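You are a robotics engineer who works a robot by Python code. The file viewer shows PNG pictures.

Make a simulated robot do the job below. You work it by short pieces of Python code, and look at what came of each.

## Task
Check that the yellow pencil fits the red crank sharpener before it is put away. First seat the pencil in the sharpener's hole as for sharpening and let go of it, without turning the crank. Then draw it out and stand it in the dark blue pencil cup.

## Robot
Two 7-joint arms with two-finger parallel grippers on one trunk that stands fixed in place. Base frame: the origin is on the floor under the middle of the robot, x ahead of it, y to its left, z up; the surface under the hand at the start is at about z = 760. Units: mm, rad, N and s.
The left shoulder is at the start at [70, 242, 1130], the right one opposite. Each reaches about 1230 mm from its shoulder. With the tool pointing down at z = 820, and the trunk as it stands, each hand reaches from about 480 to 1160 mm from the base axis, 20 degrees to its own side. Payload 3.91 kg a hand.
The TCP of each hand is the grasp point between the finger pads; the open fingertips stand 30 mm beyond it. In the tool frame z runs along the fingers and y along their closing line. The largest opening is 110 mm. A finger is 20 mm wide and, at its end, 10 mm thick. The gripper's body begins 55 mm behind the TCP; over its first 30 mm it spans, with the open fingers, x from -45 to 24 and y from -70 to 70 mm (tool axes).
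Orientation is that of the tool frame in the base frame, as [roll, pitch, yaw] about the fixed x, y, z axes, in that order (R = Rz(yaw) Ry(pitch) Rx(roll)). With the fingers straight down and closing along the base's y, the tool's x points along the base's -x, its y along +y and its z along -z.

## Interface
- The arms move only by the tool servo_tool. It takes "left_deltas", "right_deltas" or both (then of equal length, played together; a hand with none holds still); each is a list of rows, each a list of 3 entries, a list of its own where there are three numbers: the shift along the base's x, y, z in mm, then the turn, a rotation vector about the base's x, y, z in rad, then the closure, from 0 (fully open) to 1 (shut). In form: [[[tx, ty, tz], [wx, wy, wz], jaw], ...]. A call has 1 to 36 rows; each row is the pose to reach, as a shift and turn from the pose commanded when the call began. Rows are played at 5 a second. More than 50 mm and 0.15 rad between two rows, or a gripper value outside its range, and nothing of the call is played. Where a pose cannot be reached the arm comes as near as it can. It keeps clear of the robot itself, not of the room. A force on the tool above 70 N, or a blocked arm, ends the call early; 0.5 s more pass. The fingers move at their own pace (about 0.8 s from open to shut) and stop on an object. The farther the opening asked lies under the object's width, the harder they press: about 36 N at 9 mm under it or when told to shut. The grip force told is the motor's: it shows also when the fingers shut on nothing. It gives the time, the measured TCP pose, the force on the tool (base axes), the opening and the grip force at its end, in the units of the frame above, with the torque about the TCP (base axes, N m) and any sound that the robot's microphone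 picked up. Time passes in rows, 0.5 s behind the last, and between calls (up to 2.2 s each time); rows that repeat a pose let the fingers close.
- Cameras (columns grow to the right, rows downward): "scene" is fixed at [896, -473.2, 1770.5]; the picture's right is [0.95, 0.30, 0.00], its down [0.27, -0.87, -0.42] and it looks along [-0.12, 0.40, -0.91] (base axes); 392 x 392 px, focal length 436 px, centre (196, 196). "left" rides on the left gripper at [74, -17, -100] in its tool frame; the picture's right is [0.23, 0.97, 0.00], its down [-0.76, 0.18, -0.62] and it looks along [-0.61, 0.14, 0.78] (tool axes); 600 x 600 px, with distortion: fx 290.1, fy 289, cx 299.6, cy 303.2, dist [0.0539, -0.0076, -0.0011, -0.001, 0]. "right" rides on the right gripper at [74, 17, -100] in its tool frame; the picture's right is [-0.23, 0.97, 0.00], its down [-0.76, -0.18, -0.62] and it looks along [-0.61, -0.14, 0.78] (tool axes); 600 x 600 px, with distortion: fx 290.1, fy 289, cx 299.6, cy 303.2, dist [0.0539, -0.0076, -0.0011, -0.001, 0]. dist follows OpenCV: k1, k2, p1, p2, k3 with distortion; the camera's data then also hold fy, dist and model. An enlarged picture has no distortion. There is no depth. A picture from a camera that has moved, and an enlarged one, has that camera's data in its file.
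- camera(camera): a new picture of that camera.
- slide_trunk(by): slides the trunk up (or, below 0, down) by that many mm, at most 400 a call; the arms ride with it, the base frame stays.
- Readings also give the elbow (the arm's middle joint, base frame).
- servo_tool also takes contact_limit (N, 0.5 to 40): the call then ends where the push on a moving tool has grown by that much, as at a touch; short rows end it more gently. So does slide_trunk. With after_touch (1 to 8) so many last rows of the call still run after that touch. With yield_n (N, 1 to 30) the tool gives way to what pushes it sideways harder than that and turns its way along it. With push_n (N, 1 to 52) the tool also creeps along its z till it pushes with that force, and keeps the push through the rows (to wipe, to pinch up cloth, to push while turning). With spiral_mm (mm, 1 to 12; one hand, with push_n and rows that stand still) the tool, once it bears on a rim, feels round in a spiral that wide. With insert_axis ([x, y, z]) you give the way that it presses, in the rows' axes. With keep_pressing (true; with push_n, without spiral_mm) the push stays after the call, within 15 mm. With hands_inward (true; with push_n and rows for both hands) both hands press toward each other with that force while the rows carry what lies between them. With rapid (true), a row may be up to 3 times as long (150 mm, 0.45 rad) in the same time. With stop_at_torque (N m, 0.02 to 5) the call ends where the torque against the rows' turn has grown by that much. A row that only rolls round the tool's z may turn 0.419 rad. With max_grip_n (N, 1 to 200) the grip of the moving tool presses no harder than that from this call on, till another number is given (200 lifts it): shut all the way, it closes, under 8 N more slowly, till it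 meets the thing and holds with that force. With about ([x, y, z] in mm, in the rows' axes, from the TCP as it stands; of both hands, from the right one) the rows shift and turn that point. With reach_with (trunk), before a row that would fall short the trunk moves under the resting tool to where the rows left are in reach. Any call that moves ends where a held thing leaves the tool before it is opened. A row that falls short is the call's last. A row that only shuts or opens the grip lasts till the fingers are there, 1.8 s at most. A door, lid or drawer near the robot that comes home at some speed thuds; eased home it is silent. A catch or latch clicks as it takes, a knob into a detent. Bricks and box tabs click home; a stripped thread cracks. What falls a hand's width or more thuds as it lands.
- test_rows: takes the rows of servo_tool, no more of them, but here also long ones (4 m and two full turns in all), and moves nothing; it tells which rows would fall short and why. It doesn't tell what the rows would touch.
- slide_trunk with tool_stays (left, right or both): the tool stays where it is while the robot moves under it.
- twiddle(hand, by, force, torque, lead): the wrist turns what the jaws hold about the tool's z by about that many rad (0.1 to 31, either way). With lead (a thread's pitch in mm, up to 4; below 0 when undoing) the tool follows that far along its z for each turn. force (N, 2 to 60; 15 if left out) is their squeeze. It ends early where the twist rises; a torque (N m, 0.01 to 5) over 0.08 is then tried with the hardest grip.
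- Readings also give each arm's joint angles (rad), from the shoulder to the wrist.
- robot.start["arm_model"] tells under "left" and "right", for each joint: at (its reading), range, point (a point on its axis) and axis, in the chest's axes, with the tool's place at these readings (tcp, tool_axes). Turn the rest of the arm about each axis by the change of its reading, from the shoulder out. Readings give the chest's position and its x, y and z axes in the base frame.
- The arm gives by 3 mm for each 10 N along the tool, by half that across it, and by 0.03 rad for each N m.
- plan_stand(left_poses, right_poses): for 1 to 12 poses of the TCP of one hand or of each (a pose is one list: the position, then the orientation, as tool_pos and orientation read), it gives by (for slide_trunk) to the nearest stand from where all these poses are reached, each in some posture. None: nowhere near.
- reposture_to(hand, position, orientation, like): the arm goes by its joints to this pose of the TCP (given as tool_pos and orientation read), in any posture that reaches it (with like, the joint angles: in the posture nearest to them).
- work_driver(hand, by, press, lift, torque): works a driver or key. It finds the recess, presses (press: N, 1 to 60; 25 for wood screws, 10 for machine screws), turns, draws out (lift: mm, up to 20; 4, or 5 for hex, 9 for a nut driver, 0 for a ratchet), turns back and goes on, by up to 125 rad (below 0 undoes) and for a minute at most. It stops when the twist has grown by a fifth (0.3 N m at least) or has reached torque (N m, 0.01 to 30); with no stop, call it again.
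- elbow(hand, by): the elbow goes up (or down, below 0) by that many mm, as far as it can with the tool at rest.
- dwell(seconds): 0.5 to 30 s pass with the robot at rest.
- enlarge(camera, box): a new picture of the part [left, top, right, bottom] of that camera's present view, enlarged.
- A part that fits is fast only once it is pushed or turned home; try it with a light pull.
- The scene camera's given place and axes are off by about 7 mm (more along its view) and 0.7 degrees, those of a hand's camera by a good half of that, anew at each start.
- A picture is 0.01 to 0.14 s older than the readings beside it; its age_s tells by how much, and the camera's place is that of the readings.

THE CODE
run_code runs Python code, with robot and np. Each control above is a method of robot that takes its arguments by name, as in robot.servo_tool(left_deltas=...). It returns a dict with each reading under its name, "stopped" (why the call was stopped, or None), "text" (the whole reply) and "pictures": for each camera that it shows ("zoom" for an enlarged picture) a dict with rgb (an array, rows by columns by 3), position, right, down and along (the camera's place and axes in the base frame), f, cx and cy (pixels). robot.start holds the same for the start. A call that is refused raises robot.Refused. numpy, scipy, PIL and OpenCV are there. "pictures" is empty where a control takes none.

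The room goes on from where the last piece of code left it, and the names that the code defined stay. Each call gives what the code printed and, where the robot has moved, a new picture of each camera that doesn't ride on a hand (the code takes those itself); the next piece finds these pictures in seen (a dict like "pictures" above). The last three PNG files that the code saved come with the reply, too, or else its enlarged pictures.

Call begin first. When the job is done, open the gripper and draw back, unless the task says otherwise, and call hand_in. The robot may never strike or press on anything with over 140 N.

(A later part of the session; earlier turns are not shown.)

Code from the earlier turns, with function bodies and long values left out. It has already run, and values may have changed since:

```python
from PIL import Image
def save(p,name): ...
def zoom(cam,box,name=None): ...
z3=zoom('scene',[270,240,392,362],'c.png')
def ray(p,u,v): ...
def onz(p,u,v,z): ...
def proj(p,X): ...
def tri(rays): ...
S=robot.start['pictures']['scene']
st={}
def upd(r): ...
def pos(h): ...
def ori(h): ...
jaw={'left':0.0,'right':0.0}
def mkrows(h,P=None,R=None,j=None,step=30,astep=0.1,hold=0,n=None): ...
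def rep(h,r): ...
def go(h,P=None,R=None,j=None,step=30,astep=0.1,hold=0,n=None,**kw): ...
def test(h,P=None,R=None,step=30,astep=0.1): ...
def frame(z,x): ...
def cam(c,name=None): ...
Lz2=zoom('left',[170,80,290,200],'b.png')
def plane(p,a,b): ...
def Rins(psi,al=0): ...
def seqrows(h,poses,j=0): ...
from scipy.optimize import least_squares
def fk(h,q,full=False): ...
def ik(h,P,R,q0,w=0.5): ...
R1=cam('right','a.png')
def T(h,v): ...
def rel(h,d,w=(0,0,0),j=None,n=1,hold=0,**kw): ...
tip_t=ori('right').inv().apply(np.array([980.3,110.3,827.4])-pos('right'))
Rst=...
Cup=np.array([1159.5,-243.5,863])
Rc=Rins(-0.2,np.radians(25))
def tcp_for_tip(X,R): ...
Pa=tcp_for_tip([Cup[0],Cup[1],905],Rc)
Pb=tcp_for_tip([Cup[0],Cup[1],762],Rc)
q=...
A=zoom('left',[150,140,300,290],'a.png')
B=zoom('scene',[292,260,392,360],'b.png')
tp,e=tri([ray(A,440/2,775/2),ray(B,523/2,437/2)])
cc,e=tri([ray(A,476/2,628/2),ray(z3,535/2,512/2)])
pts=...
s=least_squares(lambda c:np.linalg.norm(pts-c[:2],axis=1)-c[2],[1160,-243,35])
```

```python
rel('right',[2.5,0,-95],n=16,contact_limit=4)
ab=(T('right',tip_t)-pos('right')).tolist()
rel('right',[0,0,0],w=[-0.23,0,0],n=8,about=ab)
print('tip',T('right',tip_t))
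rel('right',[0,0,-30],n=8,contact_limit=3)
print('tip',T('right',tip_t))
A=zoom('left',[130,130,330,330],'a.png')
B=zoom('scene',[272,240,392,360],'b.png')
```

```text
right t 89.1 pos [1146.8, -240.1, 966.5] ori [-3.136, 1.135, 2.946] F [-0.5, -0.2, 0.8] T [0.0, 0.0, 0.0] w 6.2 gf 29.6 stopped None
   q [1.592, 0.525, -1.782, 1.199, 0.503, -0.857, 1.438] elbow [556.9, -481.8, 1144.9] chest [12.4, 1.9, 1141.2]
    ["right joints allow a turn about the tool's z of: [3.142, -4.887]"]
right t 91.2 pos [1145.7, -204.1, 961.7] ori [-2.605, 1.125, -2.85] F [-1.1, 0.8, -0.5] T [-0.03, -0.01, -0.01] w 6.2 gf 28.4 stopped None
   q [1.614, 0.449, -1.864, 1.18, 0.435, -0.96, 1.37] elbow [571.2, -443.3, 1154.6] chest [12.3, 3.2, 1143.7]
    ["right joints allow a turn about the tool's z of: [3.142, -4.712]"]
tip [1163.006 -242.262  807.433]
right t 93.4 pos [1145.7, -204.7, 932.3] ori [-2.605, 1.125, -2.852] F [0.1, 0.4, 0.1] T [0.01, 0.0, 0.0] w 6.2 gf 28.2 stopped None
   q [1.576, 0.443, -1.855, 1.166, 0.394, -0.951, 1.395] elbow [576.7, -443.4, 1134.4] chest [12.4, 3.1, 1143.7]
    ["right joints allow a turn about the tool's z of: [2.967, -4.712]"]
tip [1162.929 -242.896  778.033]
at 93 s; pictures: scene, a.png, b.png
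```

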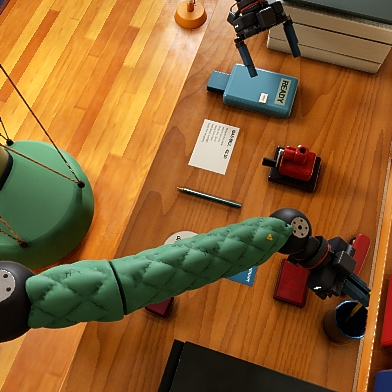

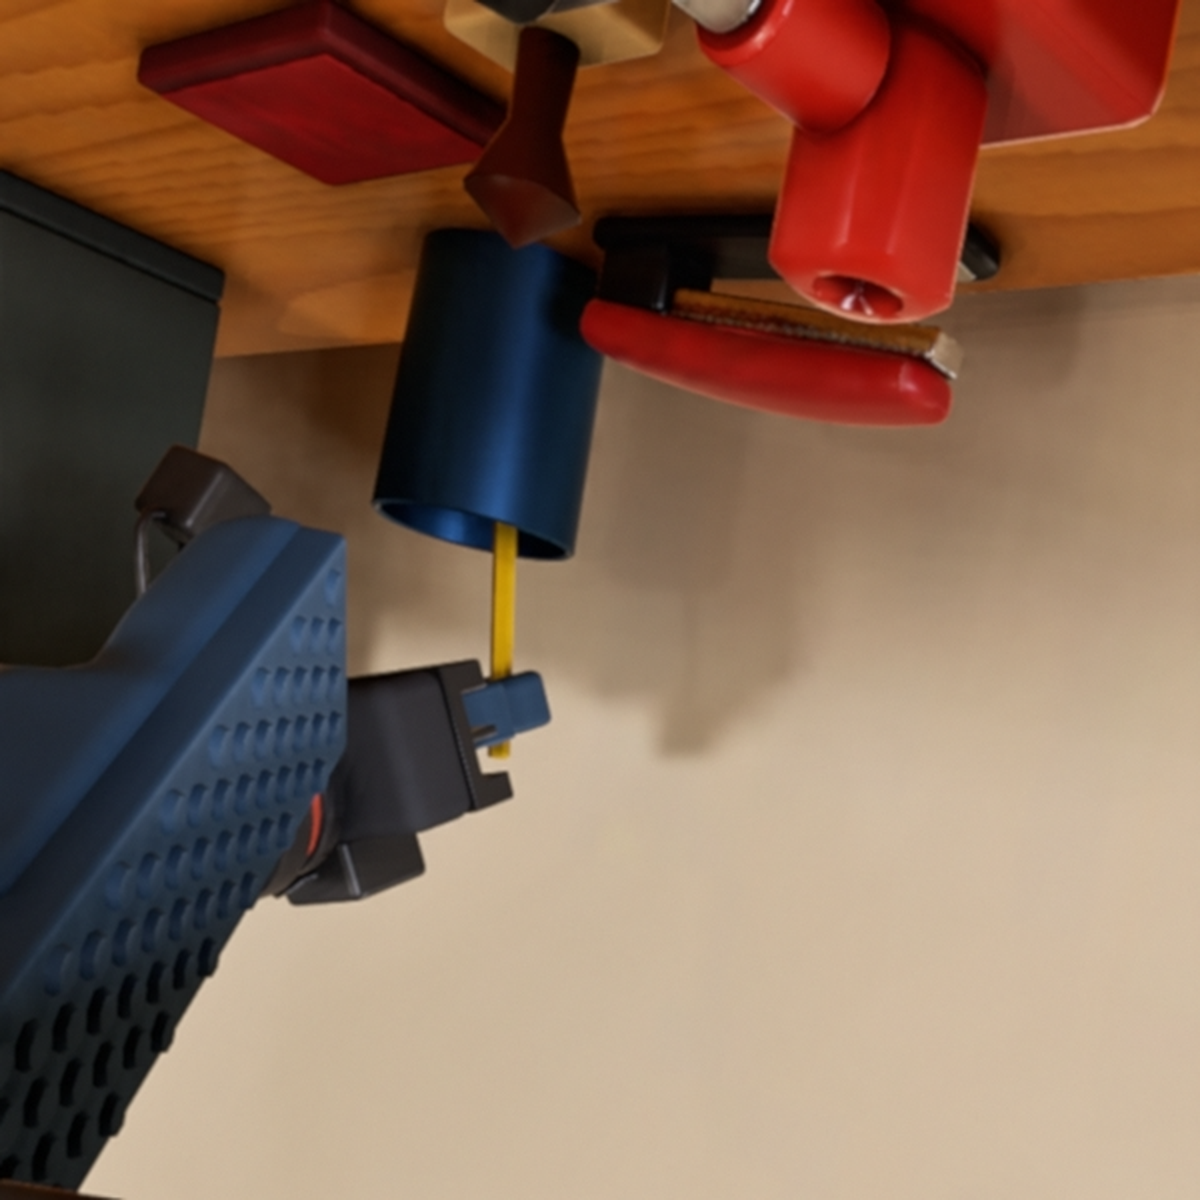

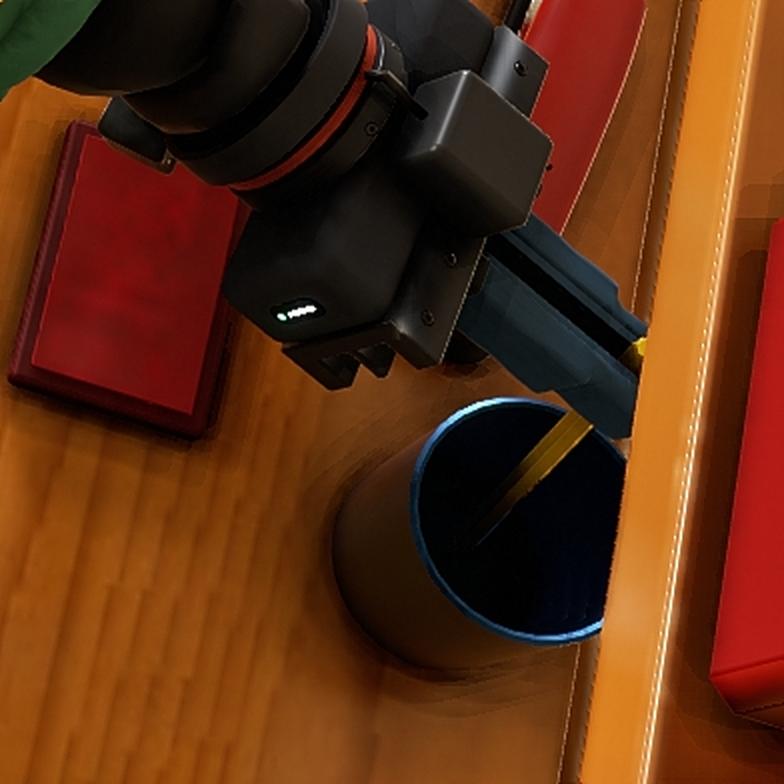

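```python
rel('right',[0,0,-19],n=19,contact_limit=2.5)
print('tip',T('right',tip_t))
A=zoom('left',[130,130,330,330],'a.png')
```

```text
right t 97.3 pos [1145.8, -205.9, 917.7] ori [-2.602, 1.125, -2.848] F [0.7, -0.2, 0.1] T [0.02, 0.0, -0.01] w 6.2 gf 28.6 stopped stopped in row 17 (right hand): the force on the tool changed by as much as was asked; the commanded pose now lies on the row's line, as far along as the tool got
   q [1.569, 0.438, -1.873, 1.157, 0.386, -0.944, 1.414] elbow [573.7, -441.8, 1128.9] chest [11.6, 0.4, 1141.7]
    ["right joints allow a turn about the tool's z of: [2.967, -4.712]", "stopped in row 17 (right hand): the force on the tool changed by as much as was asked; the commanded pose now lies on the row's line, as far along as the tool got"]
tip [1163.136 -244.265  763.487]
at 97 s; pictures: scene, a.png
```

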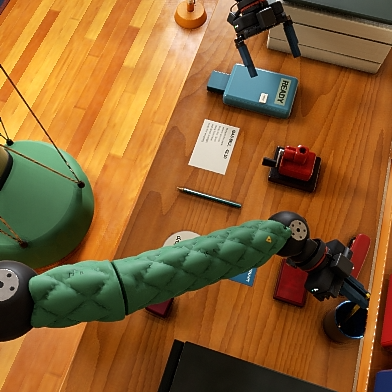

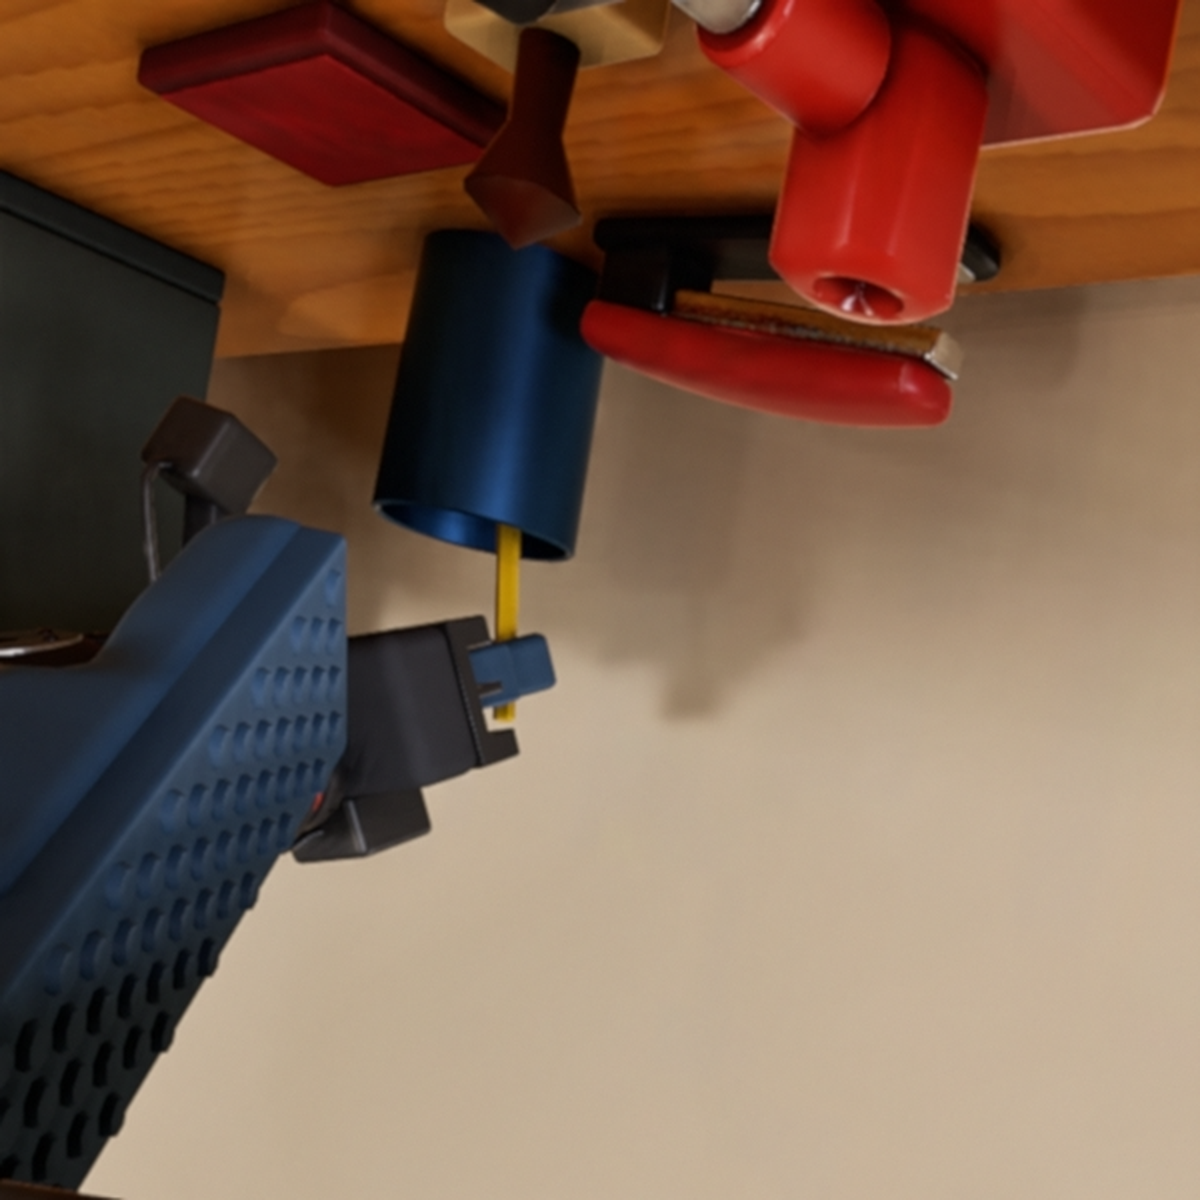

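```python
rows=[[[0,0,0],[0,0,0],float(j)] for j in list(np.linspace(0.92,0.55,12))+[0.55]*3]
r=upd(robot.servo_tool(right_deltas=rows));jaw['right']=0.55;rep('right',r)
A=zoom('left',[130,130,330,330],'a.png')
zt=ori('right').apply([0,0,1])
rel('right',-70*zt+[0,0,15],n=8)
A=zoom('left',[130,130,330,330],'b.png')
B=zoom('scene',[272,240,392,360],'c.png')
```

```text
right t 100.4 pos [1147.2, -205.7, 918.4] ori [-2.611, 1.121, -2.856] F [-0.7, -0.1, -0.5] T [-0.01, 0.03, -0.02] w 49.1 gf 0.0 stopped None
   q [1.567, 0.436, -1.866, 1.154, 0.391, -0.942, 1.407] elbow [577.4, -437.5, 1130.8] chest [11.6, 0.6, 1141.7]
    ["right joints allow a turn about the tool's z of: [2.967, -4.712]"]
right t 102.5 pos [1082.8, -187.1, 959.6] ori [-2.611, 1.121, -2.856] F [0.2, 0.7, -0.6] T [0.02, 0.02, 0.0] w 49.1 gf 0.0 stopped None
   q [1.614, 0.518, -1.848, 1.388, 0.386, -1.091, 1.424] elbow [556.8, -477.6, 1158.0] chest [12.4, 1.3, 1146.1]
    ["right joints allow a turn about the tool's z of: [2.967, -4.887]"]
at 102 s; pictures: scene, a.png, b.png, c.png
```

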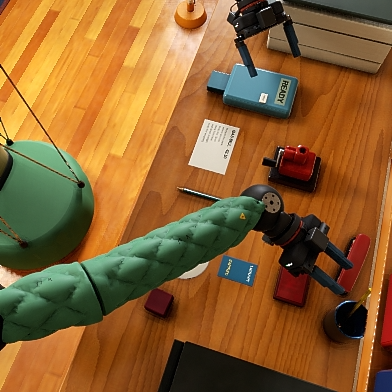

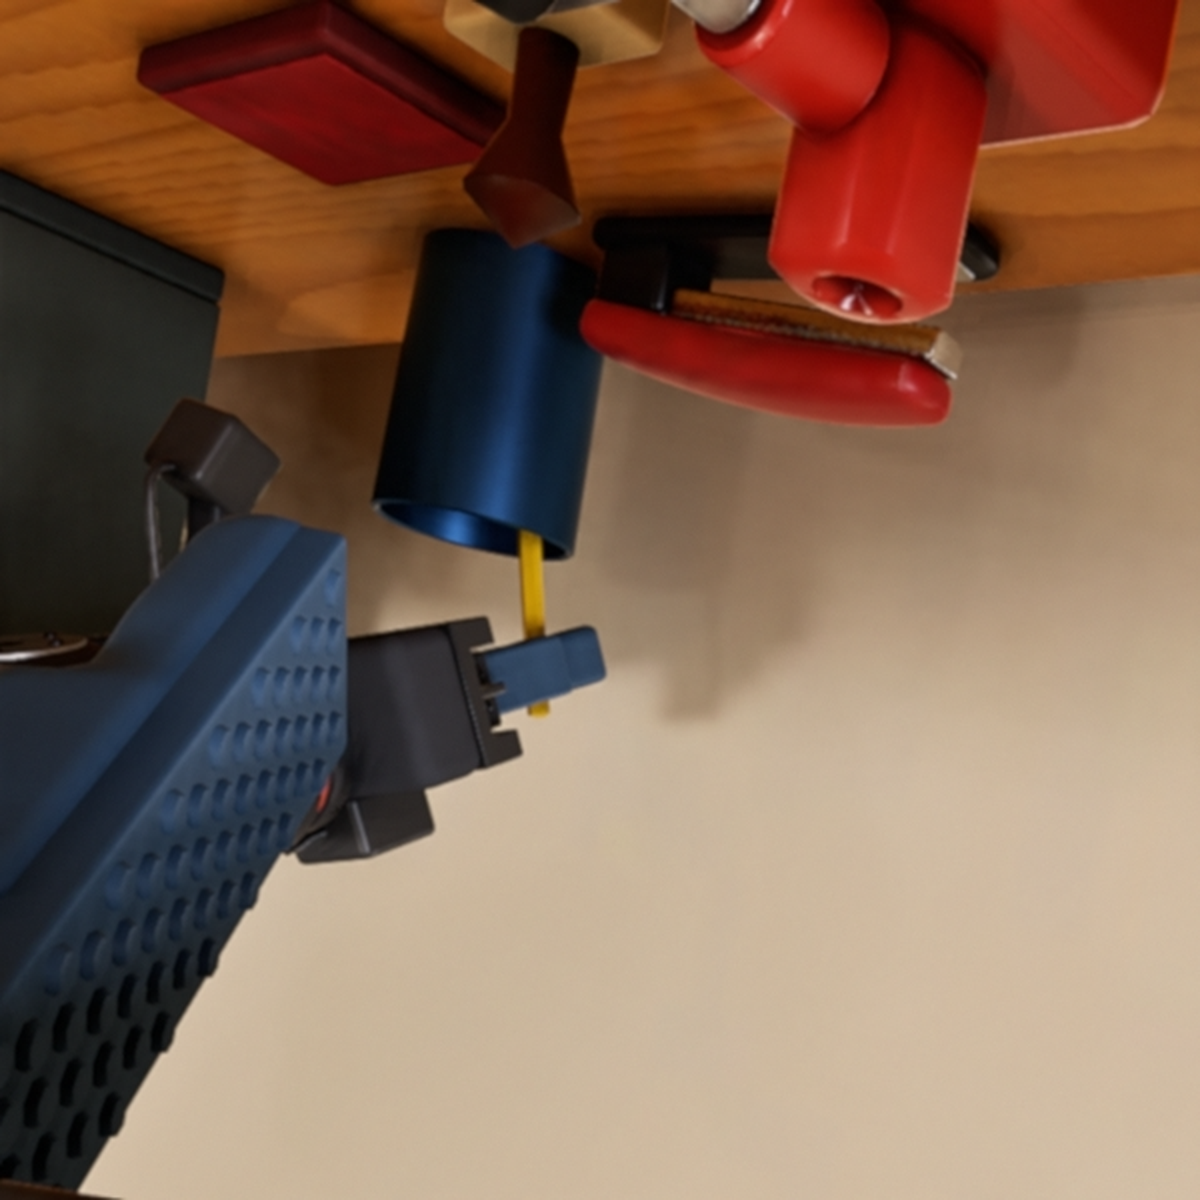

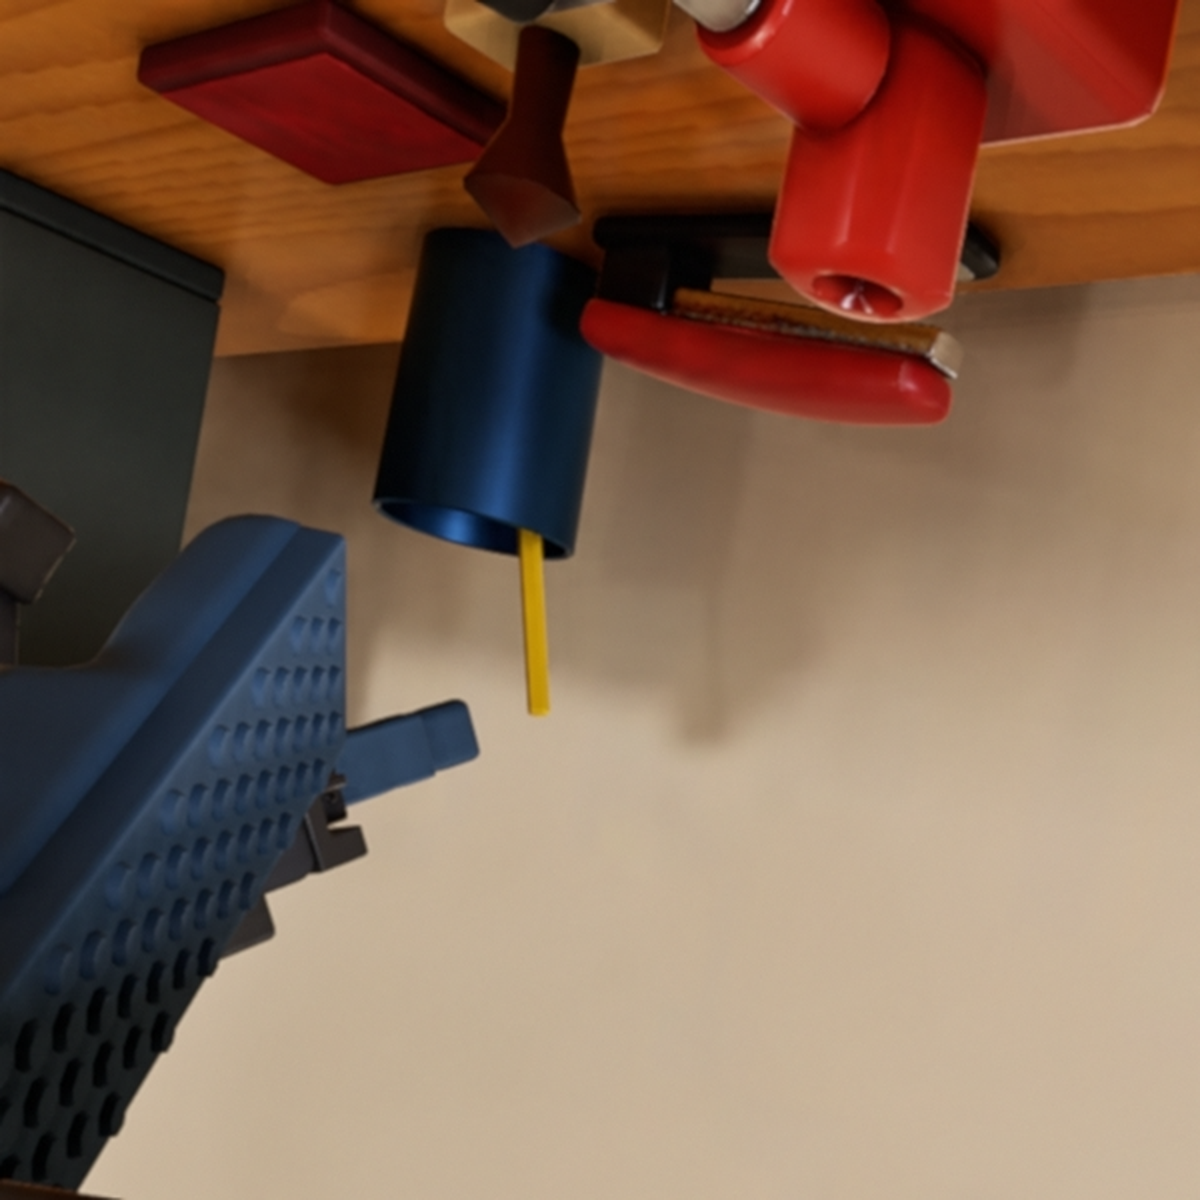

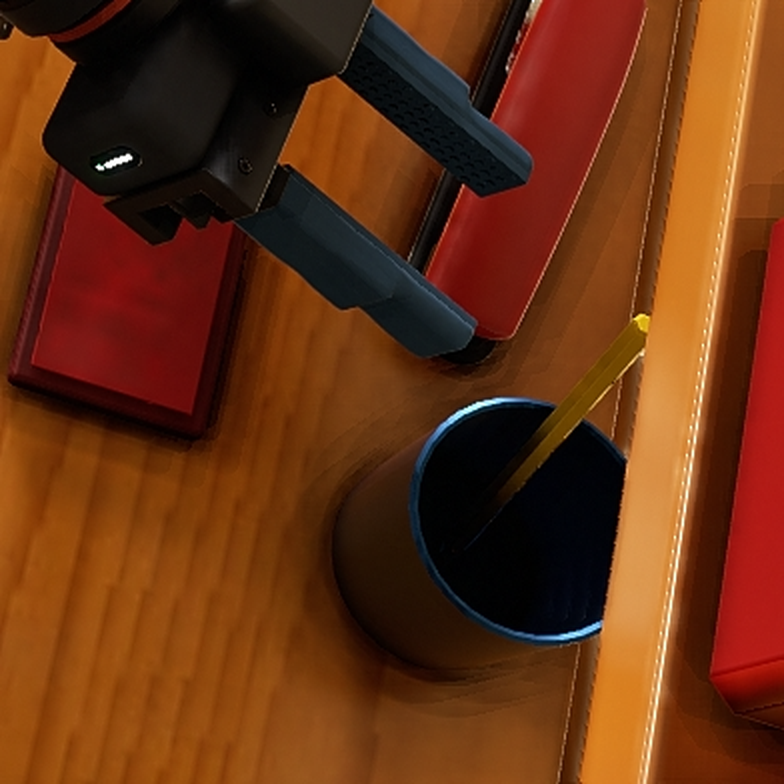

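```python
Rh=Rins(0.0,np.radians(45))
test('right',[740,-250,1100],Rh)
go('right',[1020,-187,1060],step=25)
go('right',[740,-250,1100],Rh,j=0.0,step=25)
test('left',[730,300,1100])
go('left',[730,300,1100],step=25)
r=upd(robot.dwell(seconds=3))
F=cam('scene')
Image.fromarray(np.hstack([S['rgb'],F['rgb']]).astype('uint8')).resize((1568,784),Image.LANCZOS).save('a.png')
zoom('scene',[255,130,330,205],'b.png')
zoom('scene',[270,240,392,362],'c.png')
```

```text
every row is in reach
right t 104.0 pos [1021.7, -185.5, 1059.9] ori [-2.611, 1.121, -2.856] F [-0.6, 0.3, -0.9] T [0.02, -0.01, -0.01] w 49.1 gf 0.0 stopped None
   q [1.738, 0.607, -1.822, 1.599, 0.48, -1.222, 1.37] elbow [529.3, -521.0, 1215.8] chest [12.4, 1.7, 1143.2]
    ["right joints allow a turn about the tool's z of: [2.967, -4.887]"]
right t 106.9 pos [737.9, -250.3, 1098.5] ori [-3.133, 0.791, -3.138] F [-0.5, -0.3, 0.0] T [0.01, -0.01, 0.0] w 109.9 gf 0.1 stopped None
   q [1.843, 1.051, -1.693, 2.22, 0.991, -1.295, 1.267] elbow [358.7, -693.6, 1227.0] chest [9.9, -1.2, 1148.6]
    ["right joints allow a turn about the tool's z of: [1.745, -4.538]"]
every row is in reach
left t 108.8 pos [728.9, 298.7, 1101.3] ori [3.141, 0.957, 2.39] F [-1.1, 0.0, -0.6] T [0.0, -0.04, -0.02] w 109.8 gf 0.0 stopped None
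   q [1.201, 1.255, -1.004, 2.143, 1.473, -0.857, 0.134] elbow [261.8, 744.6, 1097.4] chest [8.9, 0.2, 1148.5]
    ["left joints allow a turn about the tool's z of: [3.142, -2.793]"]
at 112 s; pictures: scene, a.png, b.png, c.png
```

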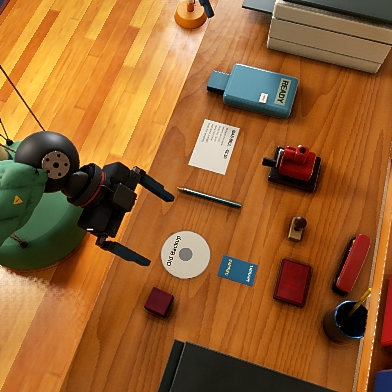

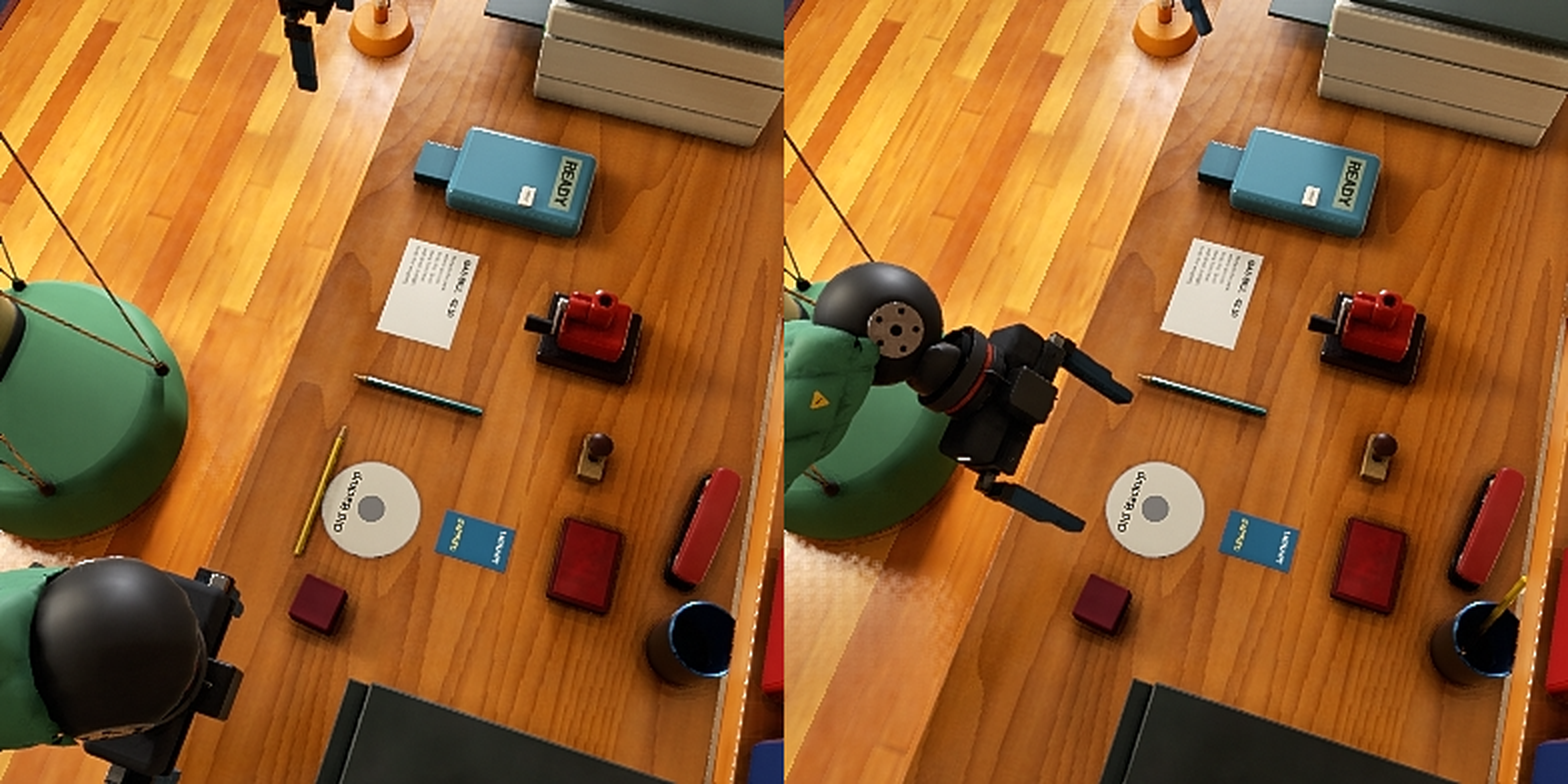

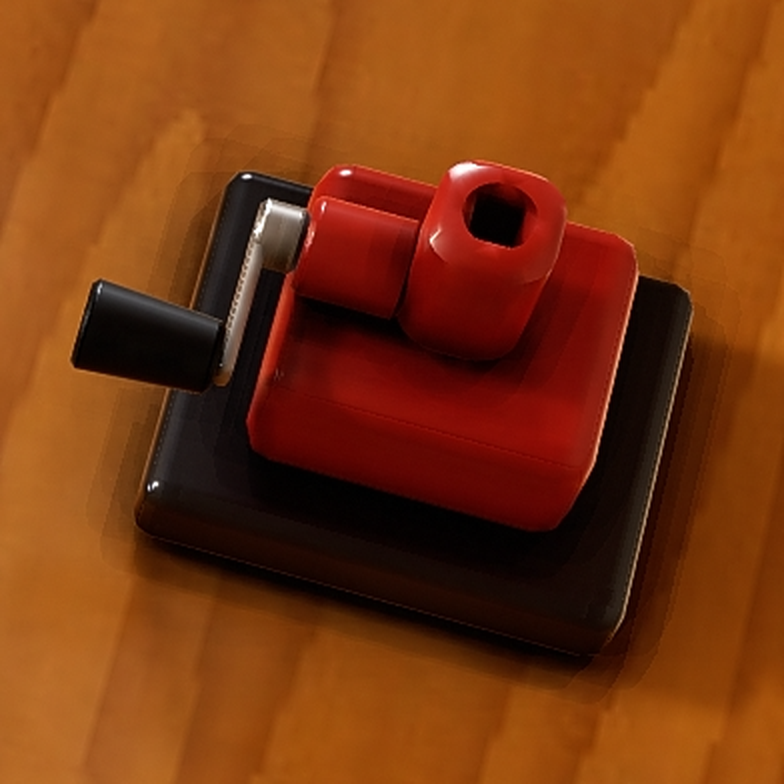

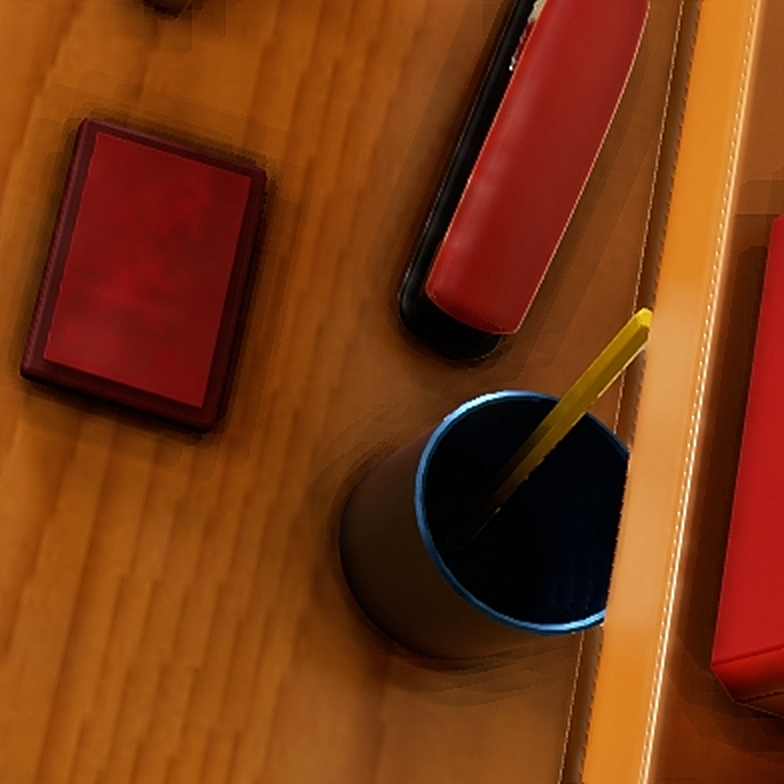

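Request:
hand_in()

```text
Handed in.
```

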